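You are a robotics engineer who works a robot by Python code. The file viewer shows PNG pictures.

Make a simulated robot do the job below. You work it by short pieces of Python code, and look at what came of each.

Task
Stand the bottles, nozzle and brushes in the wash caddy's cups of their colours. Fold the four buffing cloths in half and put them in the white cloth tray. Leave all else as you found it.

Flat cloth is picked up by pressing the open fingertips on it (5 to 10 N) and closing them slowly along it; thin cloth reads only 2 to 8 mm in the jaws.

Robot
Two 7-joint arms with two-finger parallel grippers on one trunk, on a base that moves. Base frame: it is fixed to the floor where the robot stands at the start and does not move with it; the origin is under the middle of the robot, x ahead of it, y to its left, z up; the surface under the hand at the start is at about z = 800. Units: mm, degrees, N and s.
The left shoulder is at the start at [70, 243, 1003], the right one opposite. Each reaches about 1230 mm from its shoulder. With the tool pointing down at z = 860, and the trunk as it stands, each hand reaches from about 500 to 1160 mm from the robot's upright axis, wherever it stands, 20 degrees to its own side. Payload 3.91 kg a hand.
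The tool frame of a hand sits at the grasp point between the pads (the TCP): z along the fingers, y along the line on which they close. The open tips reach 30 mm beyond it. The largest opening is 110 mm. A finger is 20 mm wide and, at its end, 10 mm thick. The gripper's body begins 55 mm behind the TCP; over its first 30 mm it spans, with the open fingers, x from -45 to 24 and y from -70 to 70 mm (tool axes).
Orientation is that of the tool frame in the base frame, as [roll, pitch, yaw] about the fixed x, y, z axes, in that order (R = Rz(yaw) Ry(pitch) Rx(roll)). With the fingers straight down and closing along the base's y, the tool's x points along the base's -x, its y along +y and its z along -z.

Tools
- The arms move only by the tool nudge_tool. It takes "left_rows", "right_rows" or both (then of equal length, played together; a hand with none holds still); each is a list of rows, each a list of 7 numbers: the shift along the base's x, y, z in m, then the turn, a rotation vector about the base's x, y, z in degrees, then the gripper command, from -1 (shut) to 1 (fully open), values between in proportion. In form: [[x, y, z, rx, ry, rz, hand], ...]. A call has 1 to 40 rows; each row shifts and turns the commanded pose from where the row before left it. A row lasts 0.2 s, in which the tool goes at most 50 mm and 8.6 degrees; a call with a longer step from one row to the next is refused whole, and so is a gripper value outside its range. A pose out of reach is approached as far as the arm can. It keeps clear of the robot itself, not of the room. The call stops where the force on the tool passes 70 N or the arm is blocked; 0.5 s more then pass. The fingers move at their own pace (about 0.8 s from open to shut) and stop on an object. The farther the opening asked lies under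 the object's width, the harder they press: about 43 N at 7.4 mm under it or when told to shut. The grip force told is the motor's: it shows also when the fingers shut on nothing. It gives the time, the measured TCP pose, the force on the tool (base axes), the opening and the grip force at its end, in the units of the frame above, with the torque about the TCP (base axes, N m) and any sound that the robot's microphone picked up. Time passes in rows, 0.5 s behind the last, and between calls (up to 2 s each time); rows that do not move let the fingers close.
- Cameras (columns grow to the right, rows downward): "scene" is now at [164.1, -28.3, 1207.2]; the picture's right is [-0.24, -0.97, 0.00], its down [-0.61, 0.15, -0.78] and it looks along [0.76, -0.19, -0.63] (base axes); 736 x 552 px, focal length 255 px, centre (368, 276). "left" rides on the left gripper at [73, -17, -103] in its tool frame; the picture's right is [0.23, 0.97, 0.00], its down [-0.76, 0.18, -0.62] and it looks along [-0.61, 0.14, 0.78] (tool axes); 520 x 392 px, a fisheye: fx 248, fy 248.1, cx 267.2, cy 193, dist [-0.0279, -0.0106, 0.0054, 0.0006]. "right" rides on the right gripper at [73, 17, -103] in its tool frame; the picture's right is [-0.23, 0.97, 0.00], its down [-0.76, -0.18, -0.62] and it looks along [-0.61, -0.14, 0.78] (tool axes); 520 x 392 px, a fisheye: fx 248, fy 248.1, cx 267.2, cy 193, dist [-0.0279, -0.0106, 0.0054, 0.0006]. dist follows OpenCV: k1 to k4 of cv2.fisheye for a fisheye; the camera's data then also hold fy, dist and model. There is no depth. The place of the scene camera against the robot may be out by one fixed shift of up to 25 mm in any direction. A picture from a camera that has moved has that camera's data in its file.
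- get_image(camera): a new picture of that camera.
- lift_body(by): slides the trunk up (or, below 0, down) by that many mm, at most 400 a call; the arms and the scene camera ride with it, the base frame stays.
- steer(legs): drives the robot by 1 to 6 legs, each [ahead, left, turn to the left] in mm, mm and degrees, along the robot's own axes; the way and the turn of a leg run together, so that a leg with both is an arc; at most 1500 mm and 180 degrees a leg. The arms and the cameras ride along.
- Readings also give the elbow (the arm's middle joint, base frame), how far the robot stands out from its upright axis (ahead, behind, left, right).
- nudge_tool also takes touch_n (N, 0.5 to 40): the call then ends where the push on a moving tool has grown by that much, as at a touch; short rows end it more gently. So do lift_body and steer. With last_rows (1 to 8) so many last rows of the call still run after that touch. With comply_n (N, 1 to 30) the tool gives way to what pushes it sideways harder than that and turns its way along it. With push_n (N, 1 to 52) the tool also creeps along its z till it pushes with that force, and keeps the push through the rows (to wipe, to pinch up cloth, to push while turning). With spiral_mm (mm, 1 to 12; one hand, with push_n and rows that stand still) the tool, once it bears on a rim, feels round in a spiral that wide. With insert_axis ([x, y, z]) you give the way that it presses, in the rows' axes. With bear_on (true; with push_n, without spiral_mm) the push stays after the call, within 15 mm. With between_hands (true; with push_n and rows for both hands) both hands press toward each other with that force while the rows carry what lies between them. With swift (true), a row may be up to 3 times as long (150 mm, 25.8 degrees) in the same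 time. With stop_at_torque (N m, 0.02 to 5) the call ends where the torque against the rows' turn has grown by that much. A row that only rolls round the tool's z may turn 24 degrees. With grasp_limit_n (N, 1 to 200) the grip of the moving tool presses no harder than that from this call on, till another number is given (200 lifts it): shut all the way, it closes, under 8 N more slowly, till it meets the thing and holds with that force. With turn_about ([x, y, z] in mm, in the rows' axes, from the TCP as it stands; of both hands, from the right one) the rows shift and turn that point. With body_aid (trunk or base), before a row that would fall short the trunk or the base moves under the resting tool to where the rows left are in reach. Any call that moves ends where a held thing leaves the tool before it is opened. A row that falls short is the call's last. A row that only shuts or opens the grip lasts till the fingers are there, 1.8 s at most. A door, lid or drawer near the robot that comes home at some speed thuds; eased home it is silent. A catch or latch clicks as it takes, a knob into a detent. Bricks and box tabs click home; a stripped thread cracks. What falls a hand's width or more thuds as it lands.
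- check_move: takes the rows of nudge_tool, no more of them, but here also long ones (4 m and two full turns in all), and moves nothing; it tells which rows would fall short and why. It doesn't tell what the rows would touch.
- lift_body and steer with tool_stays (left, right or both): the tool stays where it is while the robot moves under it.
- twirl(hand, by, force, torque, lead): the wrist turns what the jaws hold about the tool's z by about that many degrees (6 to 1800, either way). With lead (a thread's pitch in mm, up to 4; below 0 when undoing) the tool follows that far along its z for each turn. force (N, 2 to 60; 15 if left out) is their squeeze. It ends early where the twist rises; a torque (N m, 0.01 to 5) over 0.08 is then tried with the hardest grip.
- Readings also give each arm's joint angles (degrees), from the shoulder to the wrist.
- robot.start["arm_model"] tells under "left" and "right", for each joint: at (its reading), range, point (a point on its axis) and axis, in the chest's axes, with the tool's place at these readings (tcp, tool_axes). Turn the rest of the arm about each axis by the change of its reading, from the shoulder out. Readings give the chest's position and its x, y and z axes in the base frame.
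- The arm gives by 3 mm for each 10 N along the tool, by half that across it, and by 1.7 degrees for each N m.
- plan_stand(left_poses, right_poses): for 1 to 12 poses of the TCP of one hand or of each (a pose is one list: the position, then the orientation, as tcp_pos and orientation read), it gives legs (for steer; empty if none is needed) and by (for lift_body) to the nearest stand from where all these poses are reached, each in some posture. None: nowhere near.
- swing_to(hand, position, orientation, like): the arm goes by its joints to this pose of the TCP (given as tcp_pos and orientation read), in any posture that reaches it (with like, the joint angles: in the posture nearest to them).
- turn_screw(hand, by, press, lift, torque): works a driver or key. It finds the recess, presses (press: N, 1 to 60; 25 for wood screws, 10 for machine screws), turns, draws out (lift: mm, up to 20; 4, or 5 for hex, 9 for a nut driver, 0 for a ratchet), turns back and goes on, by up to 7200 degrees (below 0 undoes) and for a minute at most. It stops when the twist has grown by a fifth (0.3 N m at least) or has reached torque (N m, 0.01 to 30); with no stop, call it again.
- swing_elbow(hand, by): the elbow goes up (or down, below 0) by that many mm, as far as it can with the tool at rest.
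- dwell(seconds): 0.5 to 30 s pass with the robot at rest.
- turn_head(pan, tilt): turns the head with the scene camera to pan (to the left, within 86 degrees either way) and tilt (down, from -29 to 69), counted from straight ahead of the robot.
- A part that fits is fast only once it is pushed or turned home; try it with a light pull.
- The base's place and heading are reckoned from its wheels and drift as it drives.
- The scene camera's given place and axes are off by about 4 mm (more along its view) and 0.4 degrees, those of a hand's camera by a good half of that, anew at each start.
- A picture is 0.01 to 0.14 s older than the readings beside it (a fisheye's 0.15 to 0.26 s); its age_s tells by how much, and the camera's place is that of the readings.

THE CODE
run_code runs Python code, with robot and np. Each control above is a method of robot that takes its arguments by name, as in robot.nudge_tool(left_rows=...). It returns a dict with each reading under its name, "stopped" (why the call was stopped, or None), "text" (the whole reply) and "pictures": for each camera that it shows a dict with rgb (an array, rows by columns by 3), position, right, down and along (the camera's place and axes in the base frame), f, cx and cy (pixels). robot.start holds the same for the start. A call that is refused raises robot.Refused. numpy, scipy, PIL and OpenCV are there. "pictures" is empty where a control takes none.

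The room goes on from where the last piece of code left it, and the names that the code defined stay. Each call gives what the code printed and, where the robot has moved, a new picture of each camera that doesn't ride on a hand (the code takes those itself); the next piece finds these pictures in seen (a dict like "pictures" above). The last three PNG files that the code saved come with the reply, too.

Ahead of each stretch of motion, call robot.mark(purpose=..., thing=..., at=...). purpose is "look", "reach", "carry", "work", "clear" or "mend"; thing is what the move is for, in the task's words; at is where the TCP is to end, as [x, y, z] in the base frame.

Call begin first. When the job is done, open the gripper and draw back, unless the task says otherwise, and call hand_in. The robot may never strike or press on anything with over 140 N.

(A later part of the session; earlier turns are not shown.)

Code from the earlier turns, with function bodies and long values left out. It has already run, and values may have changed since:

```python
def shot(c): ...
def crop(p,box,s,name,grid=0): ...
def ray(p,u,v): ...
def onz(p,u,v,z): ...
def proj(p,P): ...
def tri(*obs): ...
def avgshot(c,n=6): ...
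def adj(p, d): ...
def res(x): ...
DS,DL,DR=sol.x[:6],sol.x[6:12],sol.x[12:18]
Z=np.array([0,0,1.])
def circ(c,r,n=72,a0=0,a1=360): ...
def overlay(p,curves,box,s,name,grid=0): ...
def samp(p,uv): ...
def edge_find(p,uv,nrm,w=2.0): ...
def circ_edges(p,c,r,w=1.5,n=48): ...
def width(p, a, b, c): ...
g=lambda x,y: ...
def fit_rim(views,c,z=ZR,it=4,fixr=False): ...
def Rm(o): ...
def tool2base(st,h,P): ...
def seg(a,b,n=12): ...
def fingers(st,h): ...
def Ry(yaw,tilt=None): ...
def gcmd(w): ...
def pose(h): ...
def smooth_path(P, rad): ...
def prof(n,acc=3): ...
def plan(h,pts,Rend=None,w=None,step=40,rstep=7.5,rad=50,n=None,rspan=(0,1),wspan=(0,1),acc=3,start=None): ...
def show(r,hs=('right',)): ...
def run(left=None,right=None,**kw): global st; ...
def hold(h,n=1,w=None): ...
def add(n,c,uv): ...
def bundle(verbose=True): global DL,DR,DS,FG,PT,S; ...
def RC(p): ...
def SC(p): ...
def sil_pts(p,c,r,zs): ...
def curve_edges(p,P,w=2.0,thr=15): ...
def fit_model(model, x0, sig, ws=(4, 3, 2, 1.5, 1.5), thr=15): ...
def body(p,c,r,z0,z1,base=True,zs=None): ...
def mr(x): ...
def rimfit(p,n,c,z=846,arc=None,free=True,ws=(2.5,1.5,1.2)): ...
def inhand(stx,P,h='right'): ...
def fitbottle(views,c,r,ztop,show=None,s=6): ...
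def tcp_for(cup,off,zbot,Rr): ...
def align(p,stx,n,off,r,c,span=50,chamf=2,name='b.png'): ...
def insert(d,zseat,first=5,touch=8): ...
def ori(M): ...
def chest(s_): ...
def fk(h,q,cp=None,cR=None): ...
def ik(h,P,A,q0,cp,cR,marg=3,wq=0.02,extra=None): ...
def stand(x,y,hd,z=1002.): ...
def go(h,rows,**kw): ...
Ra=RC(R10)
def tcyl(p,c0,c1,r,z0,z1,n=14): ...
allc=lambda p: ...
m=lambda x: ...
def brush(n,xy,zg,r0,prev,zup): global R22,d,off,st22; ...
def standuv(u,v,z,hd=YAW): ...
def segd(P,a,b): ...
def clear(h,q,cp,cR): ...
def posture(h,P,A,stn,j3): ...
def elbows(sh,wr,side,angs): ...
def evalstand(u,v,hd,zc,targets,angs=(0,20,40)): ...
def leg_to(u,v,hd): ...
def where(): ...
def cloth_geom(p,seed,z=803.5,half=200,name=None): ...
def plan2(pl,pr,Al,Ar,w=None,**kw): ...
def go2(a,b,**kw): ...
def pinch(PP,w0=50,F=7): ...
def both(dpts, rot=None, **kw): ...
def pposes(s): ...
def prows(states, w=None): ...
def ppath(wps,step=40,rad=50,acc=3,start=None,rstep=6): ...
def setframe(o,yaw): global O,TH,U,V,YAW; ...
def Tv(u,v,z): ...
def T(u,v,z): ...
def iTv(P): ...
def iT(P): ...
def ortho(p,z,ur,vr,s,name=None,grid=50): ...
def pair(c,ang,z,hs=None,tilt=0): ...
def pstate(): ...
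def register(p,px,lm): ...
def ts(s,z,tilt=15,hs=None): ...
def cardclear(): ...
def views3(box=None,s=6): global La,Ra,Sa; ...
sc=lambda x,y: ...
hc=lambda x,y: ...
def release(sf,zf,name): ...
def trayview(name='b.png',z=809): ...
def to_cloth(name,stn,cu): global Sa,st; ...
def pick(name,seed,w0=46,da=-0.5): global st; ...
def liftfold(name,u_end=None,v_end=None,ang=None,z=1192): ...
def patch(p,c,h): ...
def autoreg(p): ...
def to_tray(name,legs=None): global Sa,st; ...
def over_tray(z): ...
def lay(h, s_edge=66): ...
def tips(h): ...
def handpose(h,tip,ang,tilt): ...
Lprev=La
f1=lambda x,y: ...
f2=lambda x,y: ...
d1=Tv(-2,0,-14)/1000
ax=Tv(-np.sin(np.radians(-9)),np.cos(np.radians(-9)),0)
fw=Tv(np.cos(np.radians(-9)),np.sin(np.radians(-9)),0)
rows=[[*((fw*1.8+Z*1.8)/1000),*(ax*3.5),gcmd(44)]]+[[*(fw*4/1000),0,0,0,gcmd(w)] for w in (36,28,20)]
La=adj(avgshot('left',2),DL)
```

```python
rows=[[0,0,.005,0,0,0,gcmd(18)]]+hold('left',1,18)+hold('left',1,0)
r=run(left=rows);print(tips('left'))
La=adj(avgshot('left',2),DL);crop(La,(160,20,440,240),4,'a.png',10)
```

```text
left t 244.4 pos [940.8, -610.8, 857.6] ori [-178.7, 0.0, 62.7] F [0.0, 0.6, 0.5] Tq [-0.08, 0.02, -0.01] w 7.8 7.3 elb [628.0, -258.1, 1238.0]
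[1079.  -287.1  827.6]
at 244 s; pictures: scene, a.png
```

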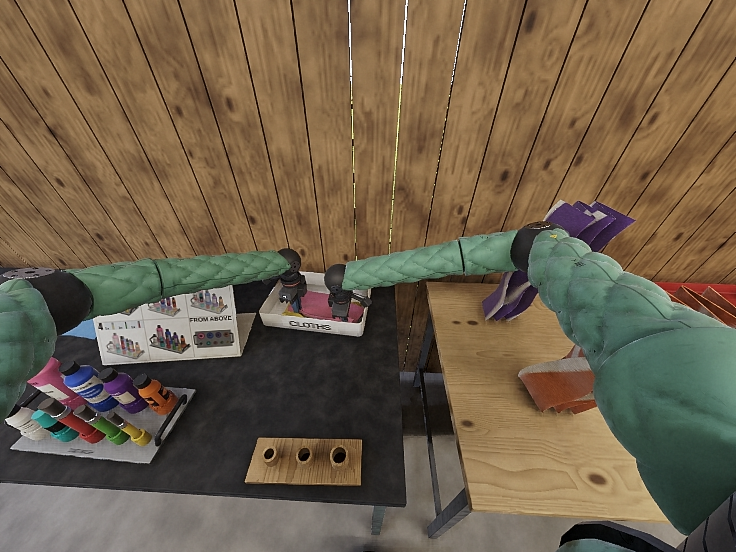

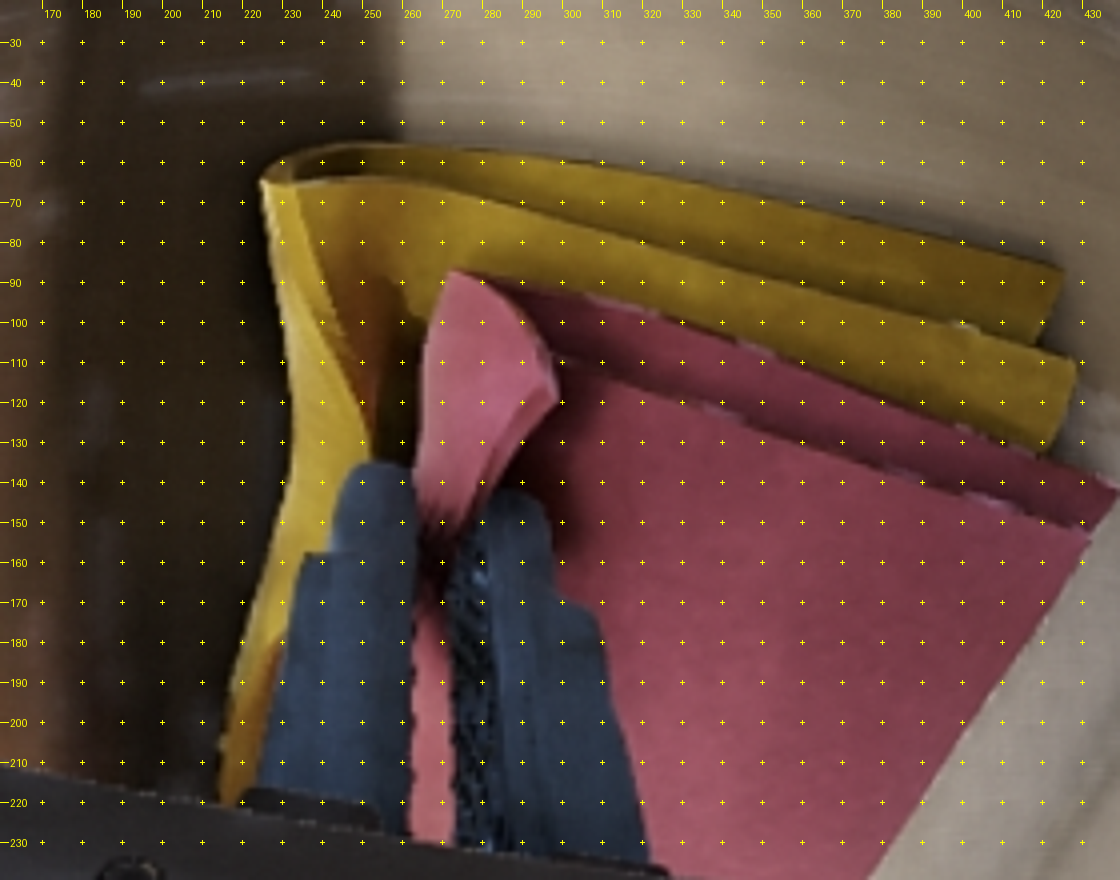

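```python
s0=pstate();print(s0)
robot.mark(purpose='mend',thing='pink buffing cloth',at=T(1200,-370,995).tolist())
a,b=prows(ppath([[s0[0]+14,s0[1]+3,s0[2]+32,-8,7,96]],step=9,acc=2))
r=go2(a,b);print(pstate());views3()
```

```text
[1060.8 -380.7  833.7  -11.     4.3   95.4]
left t 246.4 pos [946.7, -607.9, 894.9] ori [173.1, -0.3, 63.7] F [0.4, 0.5, -0.2] Tq [-0.06, 0.08, -0.03] w 7.8 5.7 elb [620.0, -228.0, 1259.0]
right t 246.4 pos [861.7, -778.8, 895.3] ori [-173.1, 0.1, -116.1] F [0.1, 0.2, 0.0] Tq [-0.06, -0.01, 0.05] w 4.4 26.6 elb [600.0, -1189.0, 1241.0]
base uv [ 268.2 -634.1] hd 19.0 {'left': ([1084.0, -283.0, 895.0], 'elb', [655.0, -24.0, 1259.0], [80.7, 26.4, -103.8, 81.3, 79.5, -65.0, -58.5]), 'right': ([1057.0, -472.0, 895.0], 'elb', [937.0, -943.0, 1241.0], [77.7, 33.4, -100.8, 95.6, 69.7, -73.8, 4.1])}
[1074.4 -377.5  865.3   -8.2    6.9   95.5]
at 247 s; pictures: scene, a.png, c.png
```

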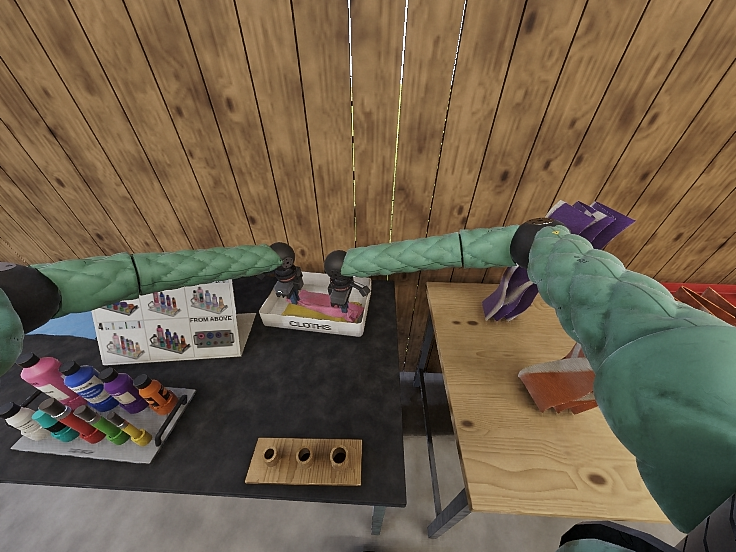

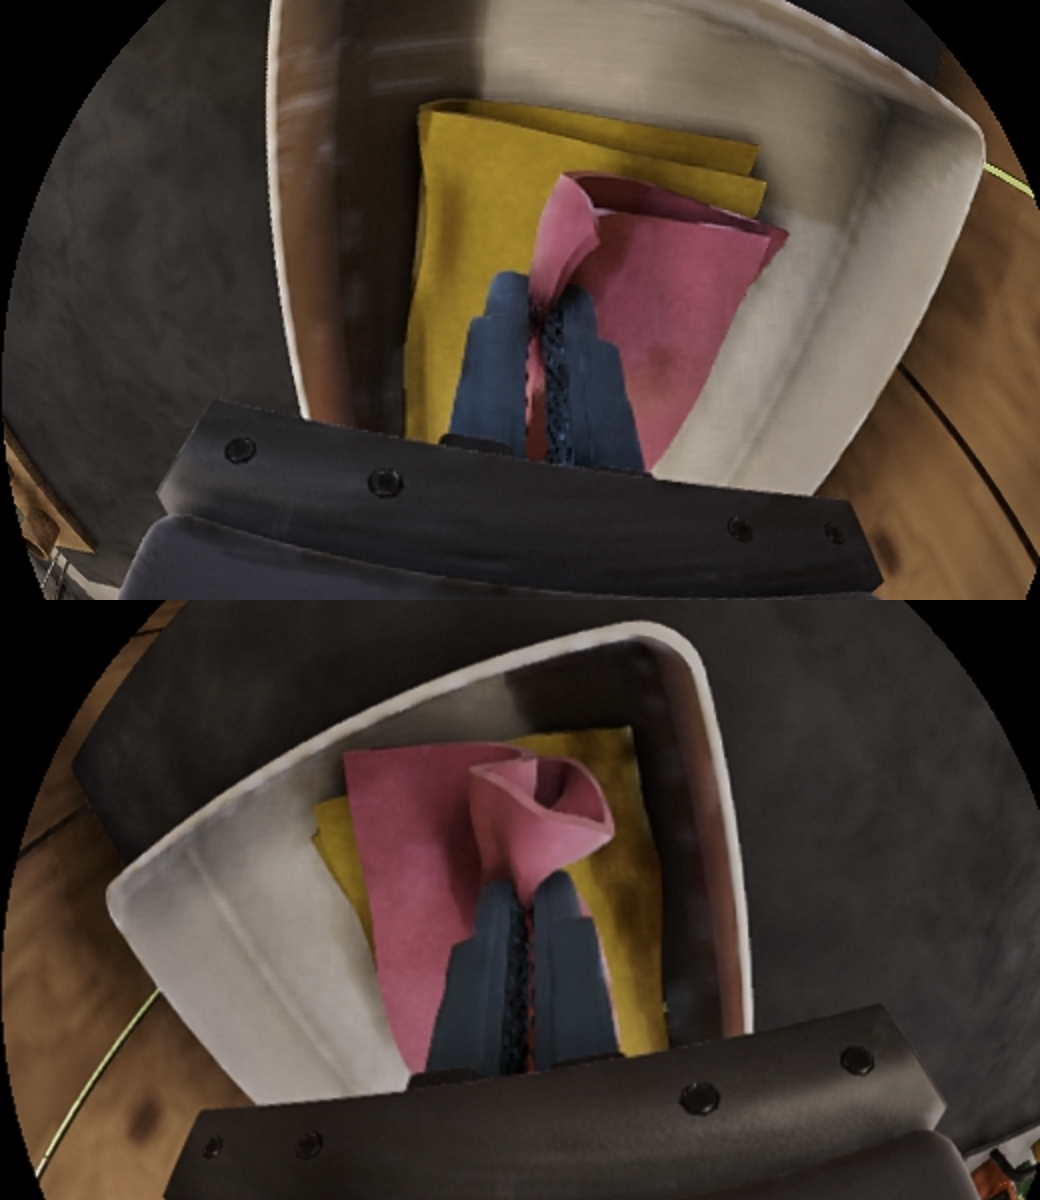

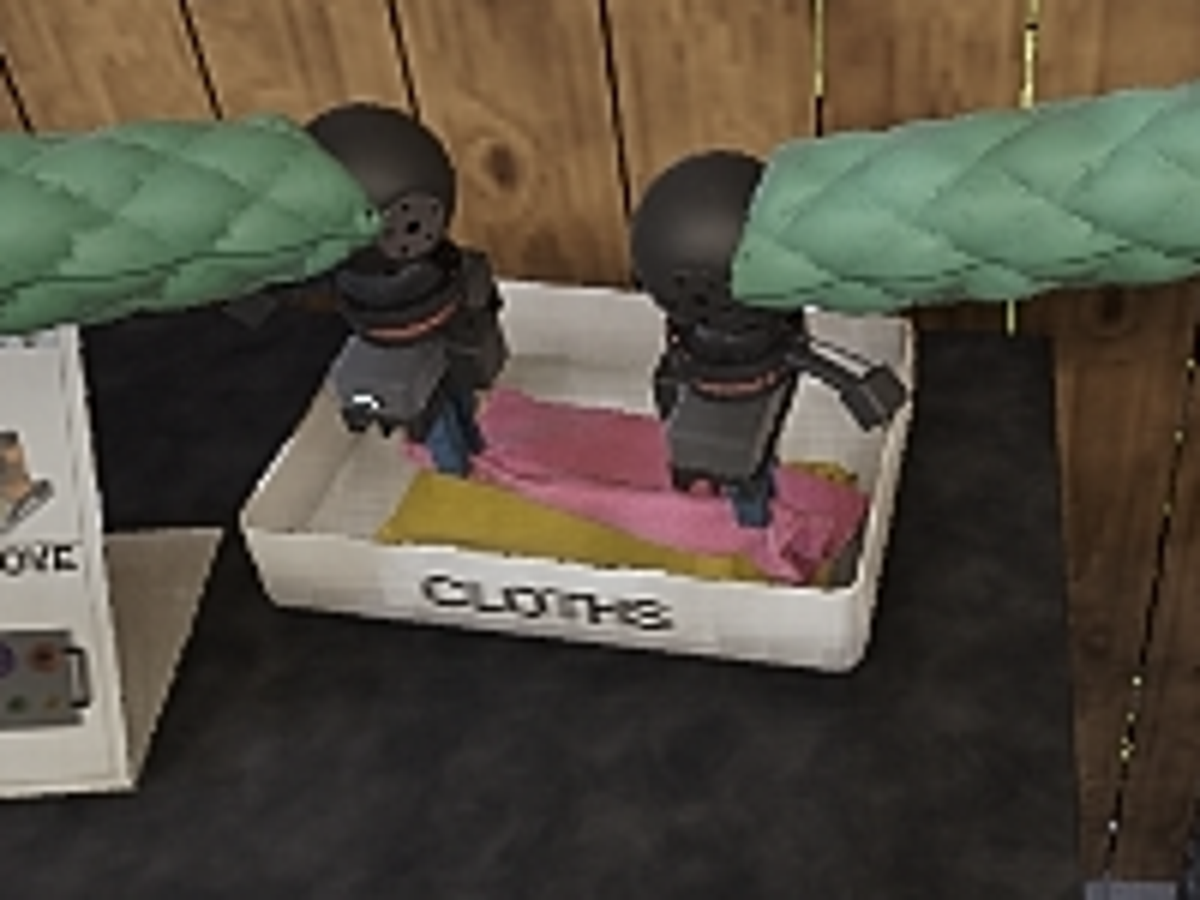

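```python
HS=96.5
a,b=prows(ppath([ts(0,930,10),ts(35,985,12),ts(80,982,13)],step=16,rad=[30,25],acc=2))
r=go2(a,b);print(pstate());views3()
```

```text
left t 250.5 pos [1069.0, -638.6, 1011.7] ori [167.1, 0.2, 68.8] F [0.2, 0.4, -0.3] Tq [-0.09, 0.05, -0.04] w 7.8 5.5 elb [649.0, -292.0, 1301.0]
right t 250.5 pos [999.0, -820.3, 1011.2] ori [-167.1, 0.1, -111.6] F [0.4, 0.9, -0.5] Tq [-0.04, 0.07, -0.03] w 4.4 26.5 elb [619.0, -1173.0, 1301.9]
base uv [ 268.2 -634.1] hd 19.0 {'left': ([1210.0, -274.0, 1012.0], 'elb', [703.0, -76.0, 1301.0], [85.4, 19.2, -98.1, 66.1, 83.7, -67.3, -63.0]), 'right': ([1201.0, -468.0, 1011.0], 'elb', [950.0, -922.0, 1302.0], [85.2, 31.5, -97.7, 83.0, 73.7, -75.7, -12.7])}
[1212.  -371.2  982.2   -2.8   12.9   97.3]
at 251 s; pictures: scene, a.png, c.png
```

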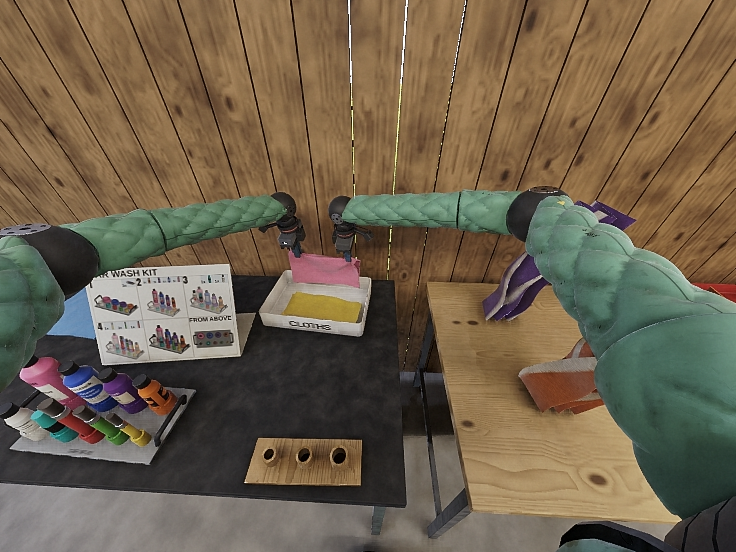

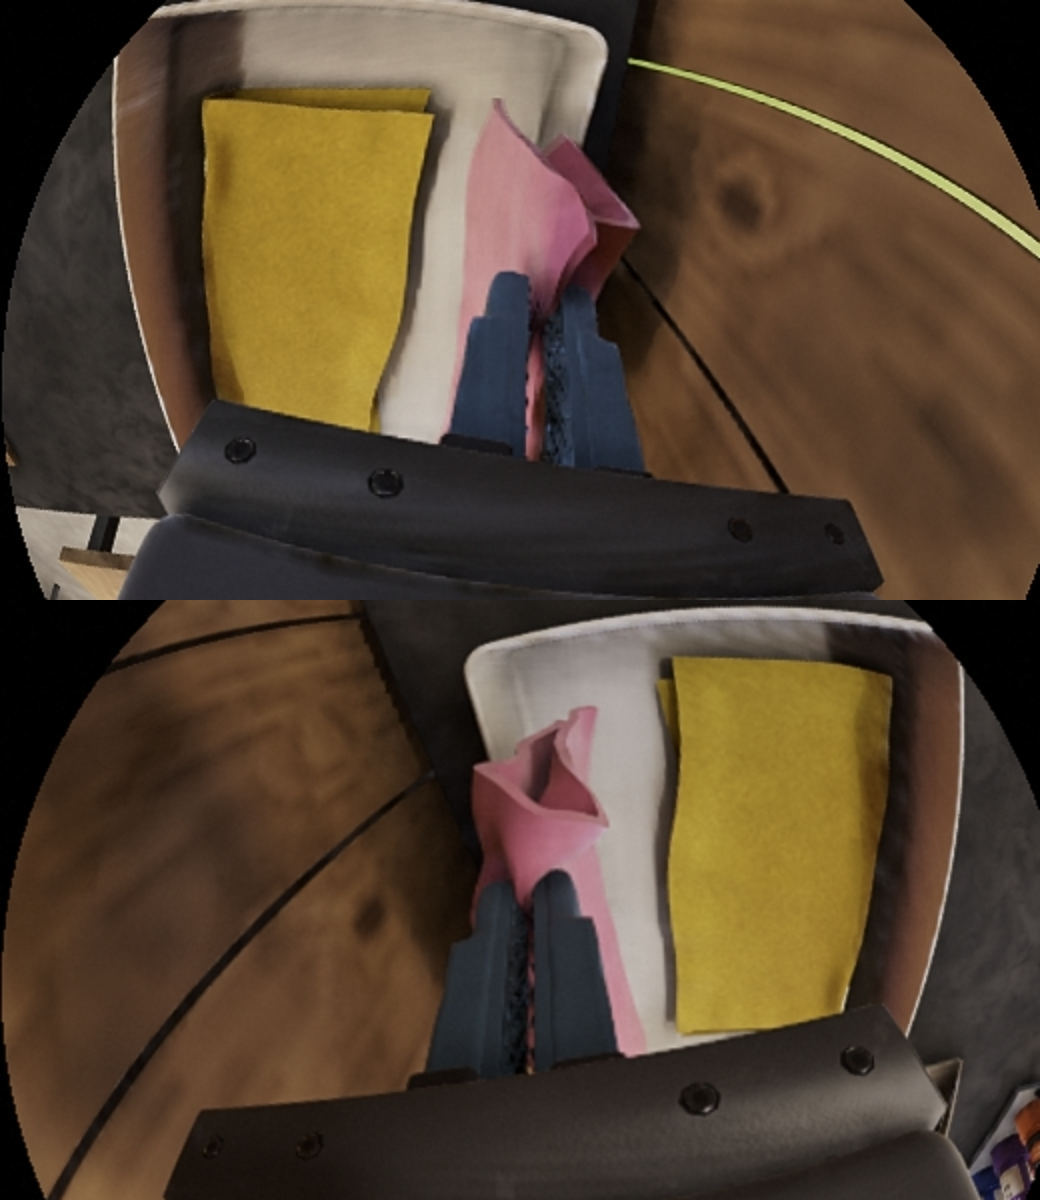

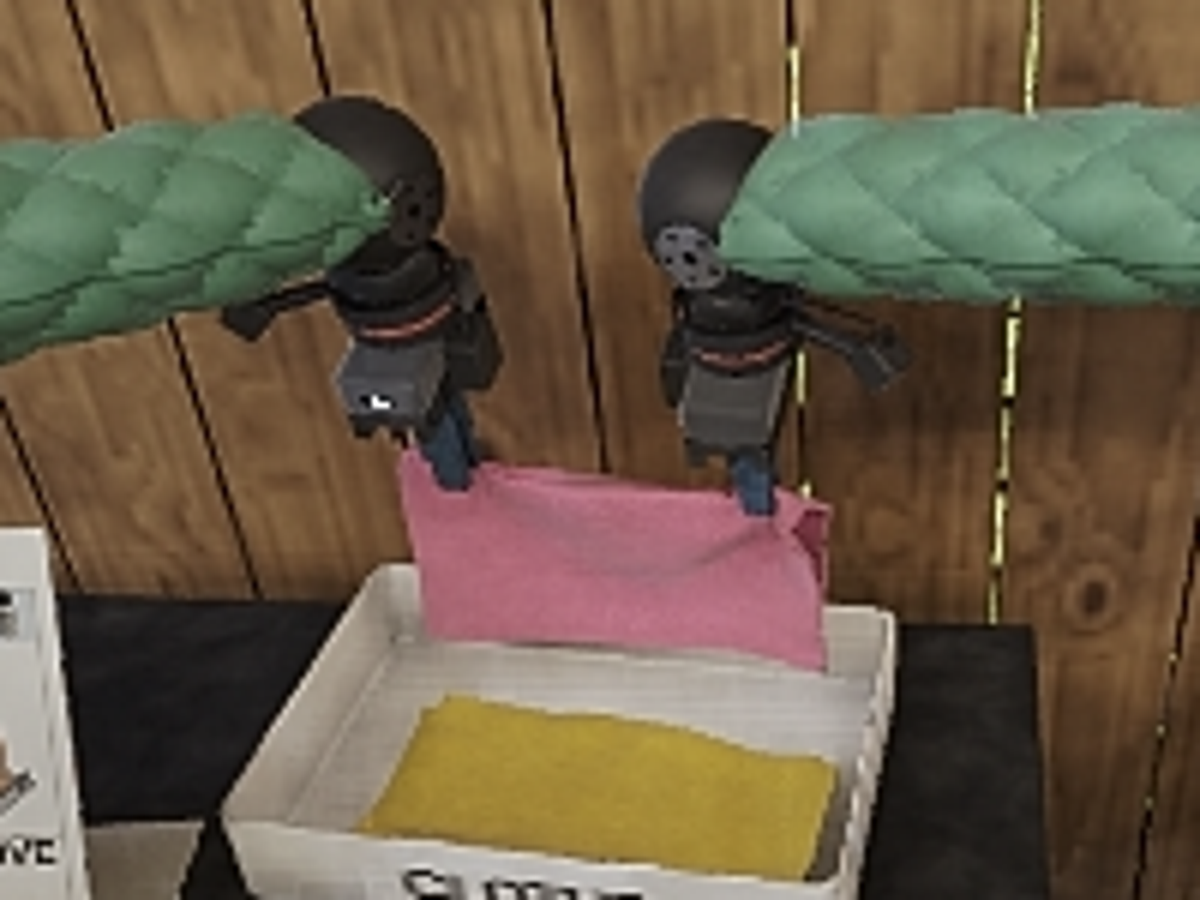

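```python
uv=proj(Sa,[T(*pstate()[:3])])[0].astype(int);bx=(uv[0]-100,uv[1]-80)
for n,a,p,b in (('Lnear',(428,638),La,(497,98)),('Rnear',(825,670),Ra,(595,106))):
    x=tri((Sa,*sc(*a)),(p,*hc(*b)));print(n,iT(x[0]),x[1])
for z in (850,865,880): print(z,'Lfar',iT(onz(La,*hc(565,136),z)),'Rfar',iT(onz(Ra,*hc(571,110),z)))
trayview(z=812)
```

```text
Lnear [1218.  -228.5  842.2] [1.4, 1.4]
Rnear [1193.1 -507.   859.1] [1.5, 1.5]
850 Lfar [1255.3 -242.5  850. ] Rfar [1206.7 -504.9  850. ]
865 Lfar [1250.5 -239.9  865. ] Rfar [1203.8 -506.6  865. ]
880 Lfar [1245.8 -237.3  880. ] Rfar [1201.  -508.3  880. ]
at 251 s; pictures: b.png
```

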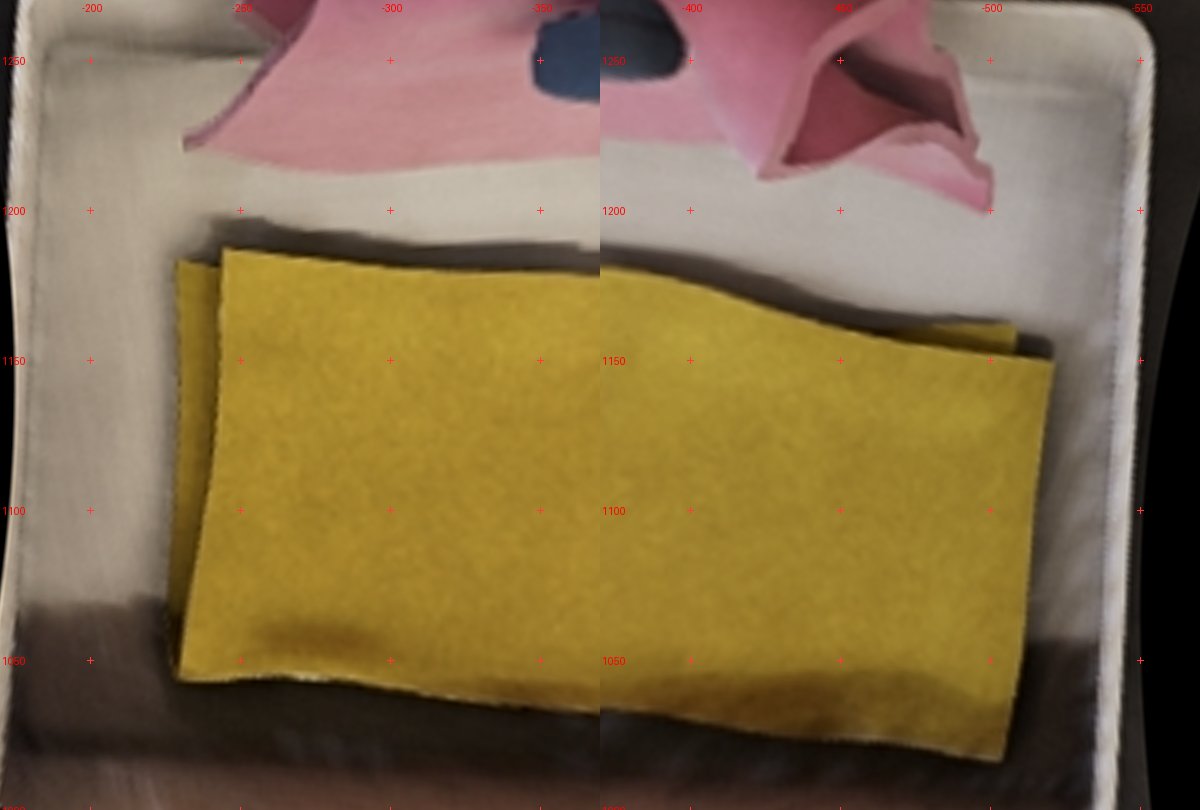

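```python
HS=98.5
a,b=prows(ppath([ts(77,947,13),ts(68,931,13),ts(46,917,13),ts(-8,880,13),ts(-51,838,13)],step=14,rad=[12,10,25,40],acc=2))
r=go2(a,b);cardclear();print(pstate());views3()
```

```text
left t 255.7 pos [947.6, -590.5, 867.5] ori [167.1, 0.2, 68.8] F [0.2, 0.3, -0.1] Tq [-0.09, 0.05, -0.03] w 7.8 4.9 elb [608.0, -208.0, 1245.0]
right t 255.7 pos [875.5, -772.9, 866.9] ori [-166.7, -0.2, -111.1] F [0.3, 0.3, -0.2] Tq [0.05, 0.03, -0.01] w 4.4 27.6 elb [605.0, -1174.0, 1230.0]
base uv [ 268.2 -634.1] hd 19.0 {'left': ([1080.0, -266.0, 868.0], 'elb', [638.0, -9.0, 1245.0], [78.9, 28.7, -104.6, 83.1, 73.1, -58.4, -50.8]), 'right': ([1068.0, -462.0, 867.0], 'elb', [937.0, -927.0, 1230.0], [76.7, 31.7, -103.0, 94.2, 61.8, -71.3, 2.7])}
forearm clearance to card {'left': 51, 'right': 266}
[1080.9 -364.2  838.    -3.3   13.1   98.1]
at 256 s; pictures: scene, a.png, c.png
```

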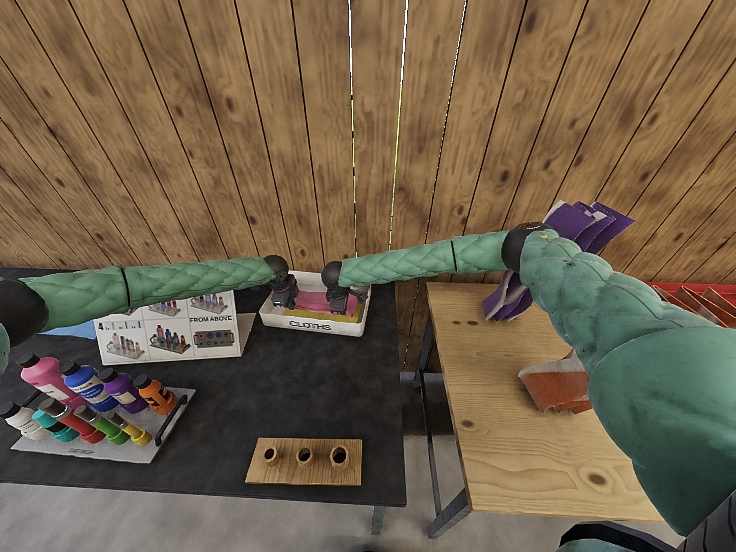

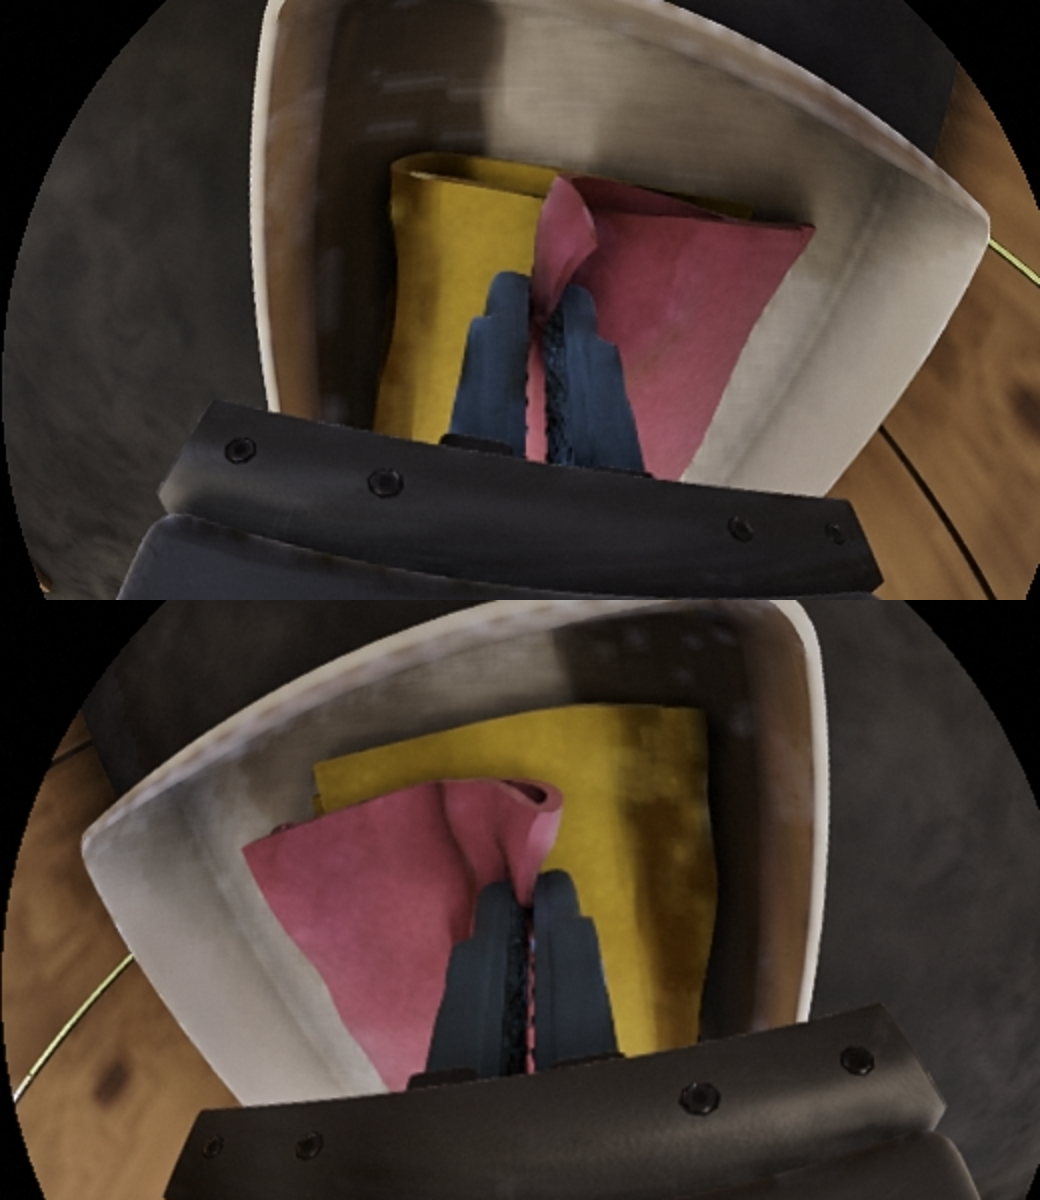

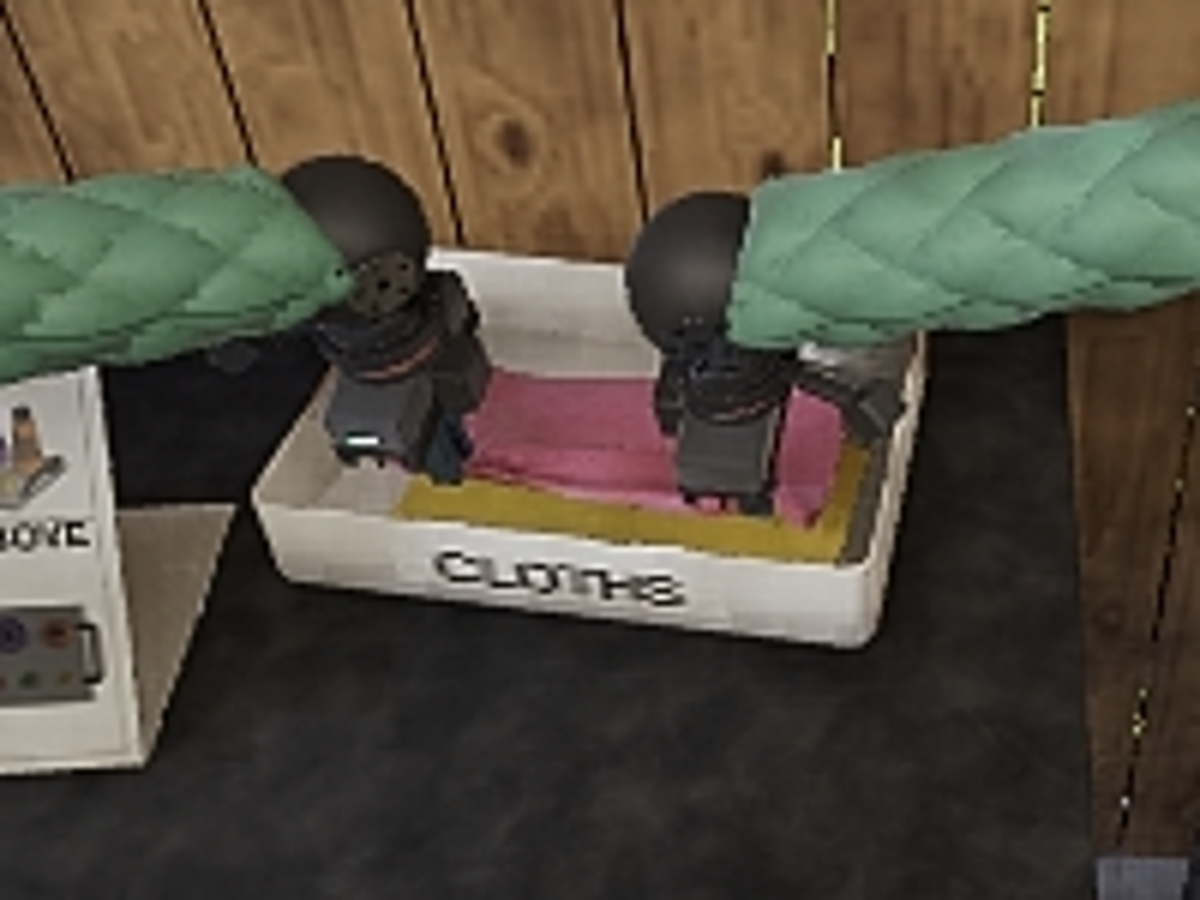

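```python
import inspect
print(pstate())
```

```text
[1080.9 -364.2  838.    -3.3   13.1   98.1]
at 256 s; pictures: none, as the robot has not moved
```

```python
robot.mark(purpose='clear',thing='pink buffing cloth',at=T(1075,-364,905).tolist())
a,b=prows(ppath([ts(-54,850,12),ts(-60,878,10)],step=14,rad=10,acc=2),w=42)
a=hold('left',3,42)+a;b=hold('right',3,42)+b
r=go2(a,b);print(pstate());views3();trayview(z=822)
```

```text
left t 257.9 pos [940.2, -587.4, 907.9] ori [169.7, 0.0, 68.8] F [0.5, 0.6, -0.1] Tq [-0.07, 0.06, -0.02] w 41.4 0.0 elb [608.0, -199.0, 1266.0]
right t 257.9 pos [869.3, -771.9, 907.9] ori [-169.8, -0.1, -111.1] F [0.1, 0.7, -0.6] Tq [-0.1, 0.0, -0.01] w 42.5 0.1 elb [605.0, -1184.0, 1251.0]
base uv [ 268.2 -634.1] hd 19.0 {'left': ([1072.0, -265.0, 908.0], 'elb', [635.0, -0.0, 1266.0], [81.3, 29.7, -103.5, 85.5, 76.2, -63.2, -51.5]), 'right': ([1062.0, -463.0, 908.0], 'elb', [940.0, -937.0, 1251.0], [79.0, 32.9, -101.6, 96.3, 67.2, -73.6, 1.2])}
[1072.3 -364.2  878.4   -2.8   10.2   98.8]
at 258 s; pictures: scene, a.png, c.png, b.png
```

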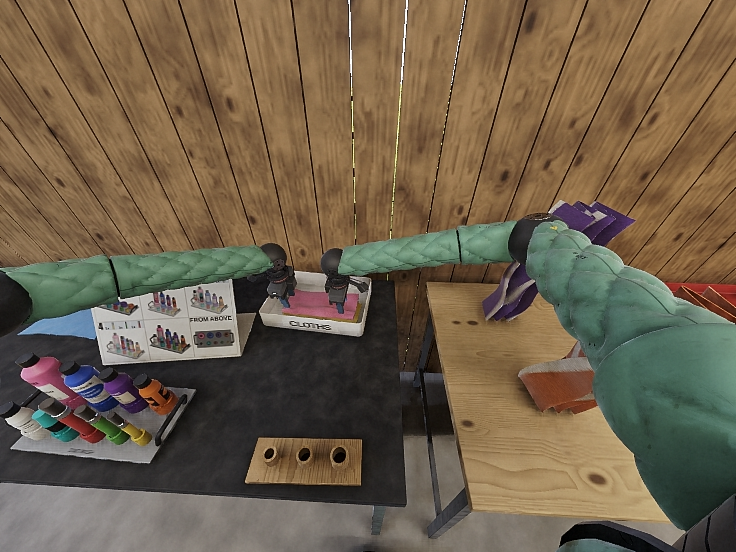

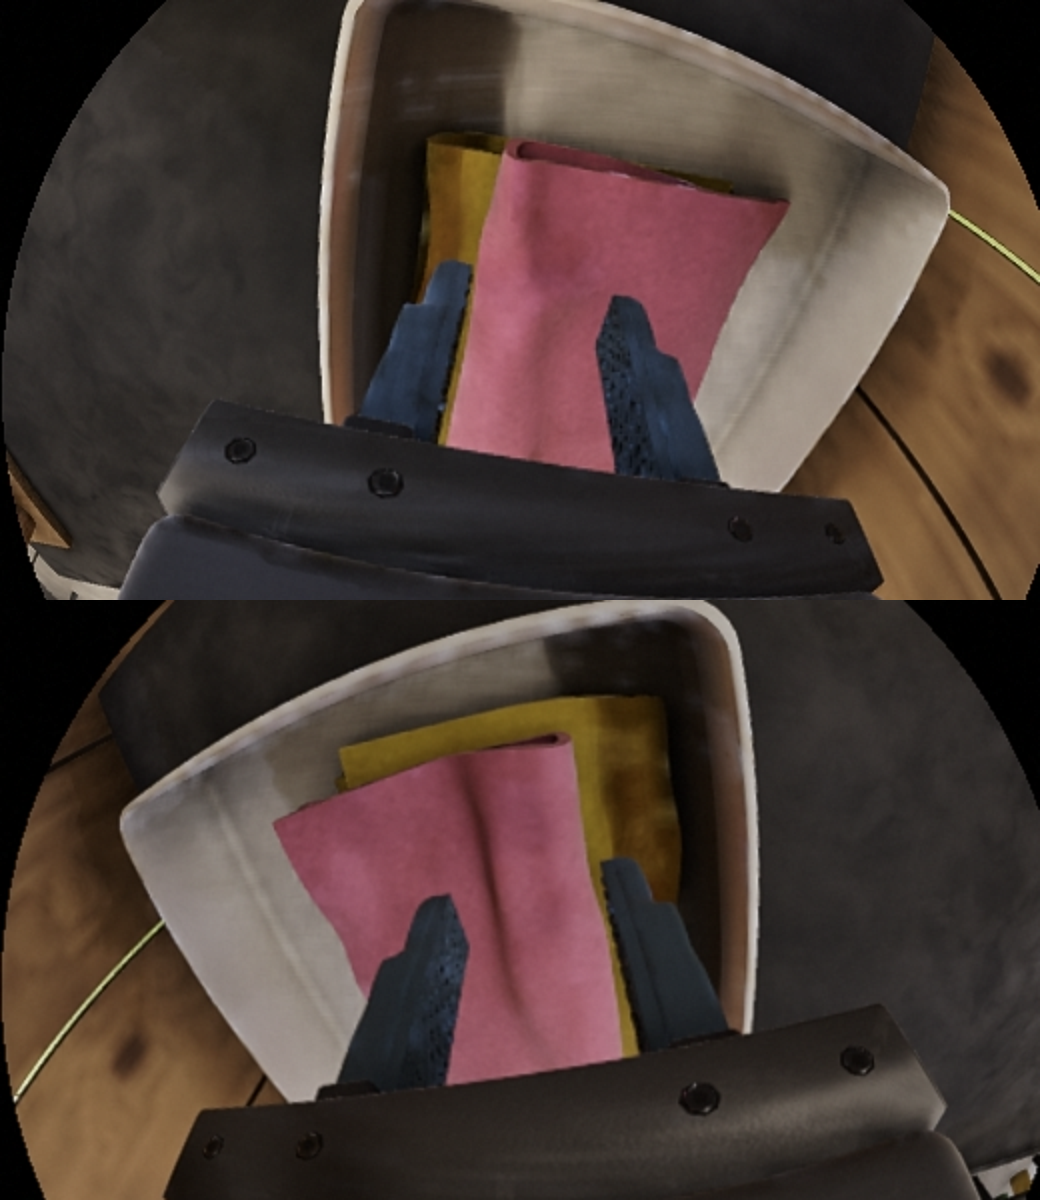

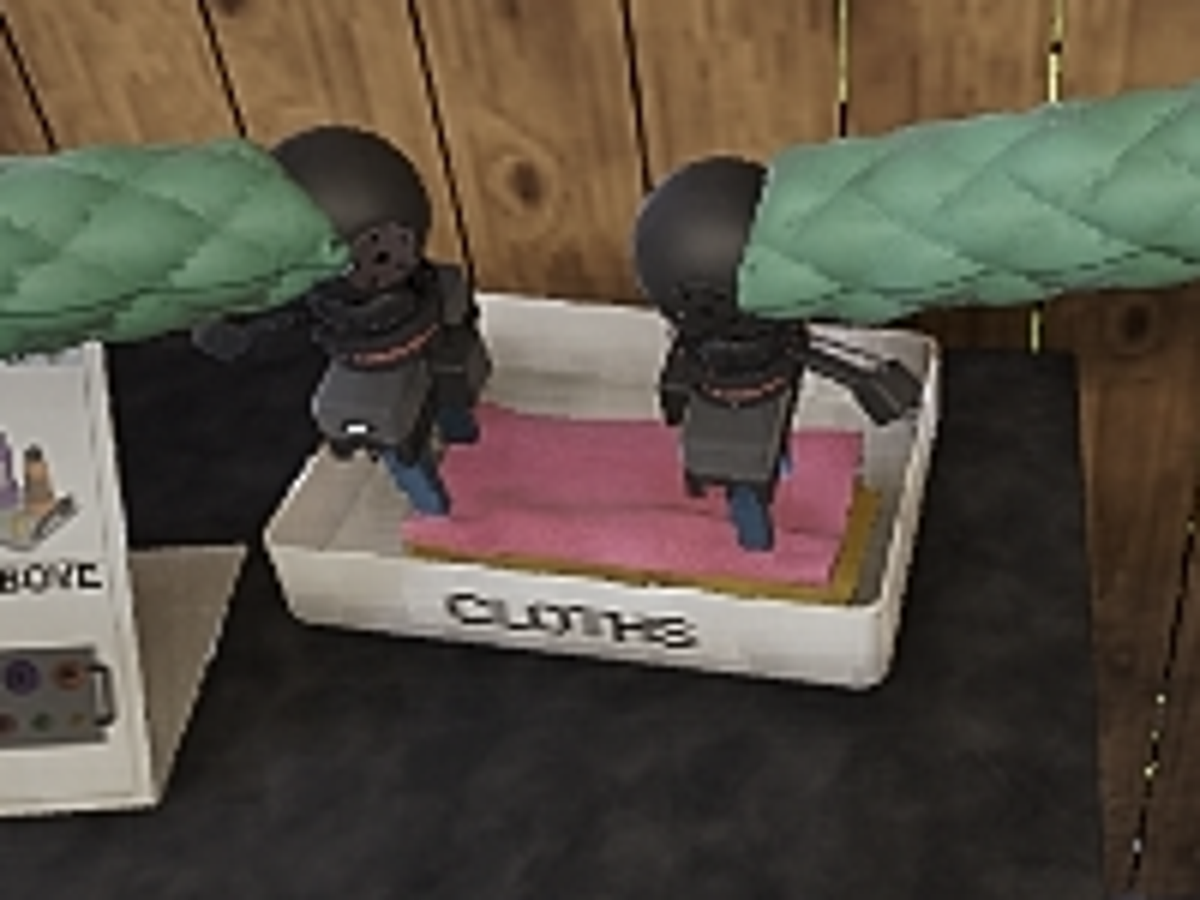

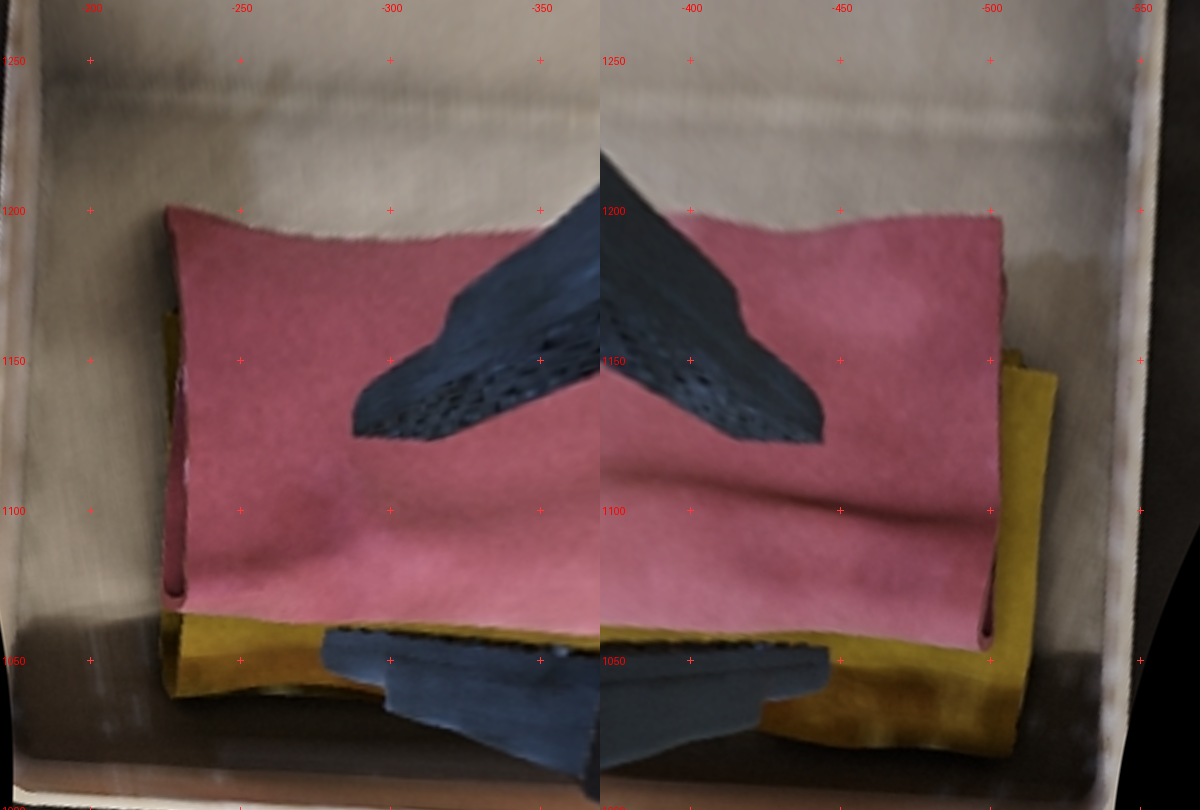

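```python
to_cloth('green',(200,680,12),(1034,852));print(pstate())
```

```text
left t 260.2 pos [911.3, -575.5, 1164.4] ori [-179.9, -0.1, 71.6] F [0.8, 1.3, -0.3] Tq [-0.15, 0.11, 0.01] w 45.5 0.1 elb [599.0, -175.0, 1400.0]
right t 260.2 pos [849.1, -762.8, 1164.6] ori [180.0, 0.0, -108.5] F [0.3, -0.1, -0.7] Tq [-0.01, 0.05, 0.0] w 46.2 0.1 elb [602.0, -1206.0, 1367.0]
base uv [ 268.1 -634.2] hd 19.0 {'left': ([1041.0, -263.0, 1164.0], 'elb', [619.0, 20.0, 1400.0], [96.9, 32.7, -98.1, 91.8, 95.1, -85.3, -50.7]), 'right': ([1040.0, -460.0, 1165.0], 'elb', [944.0, -959.0, 1367.0], [92.6, 35.6, -91.6, 101.5, 91.5, -89.3, -4.8])}
[286.0247595130249, 1285.3211193827551, -7.024851363548847]
left t 268.1 pos [1243.8, 602.4, 1164.4] ori [-179.9, -0.1, 65.5] F [0.5, 0.9, -0.1] Tq [-0.12, 0.05, 0.01] w 45.5 0.0 elb [975.0, 1034.0, 1400.0]
right t 268.1 pos [1162.2, 423.1, 1164.2] ori [179.9, -0.1, -114.6] F [0.1, 0.0, -0.2] Tq [-0.01, 0.02, 0.0] w 46.2 0.0 elb [869.0, 8.0, 1367.0]
base uv [178.7 674.3] hd 12.9 {'left': ([988.0, 960.0, 1164.0], 'elb', [598.0, 1286.0, 1400.0], [96.9, 32.7, -98.0, 91.9, 95.1, -85.3, -50.6]), 'right': ([967.0, 764.0, 1164.0], 'elb', [818.0, 278.0, 1367.0], [92.6, 35.6, -91.6, 101.5, 91.5, -89.3, -4.8])}
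[ 977.3  862.  1134.3   -6.2   -0.1   98.5]
at 268 s; pictures: scene, a.png, b.png
```

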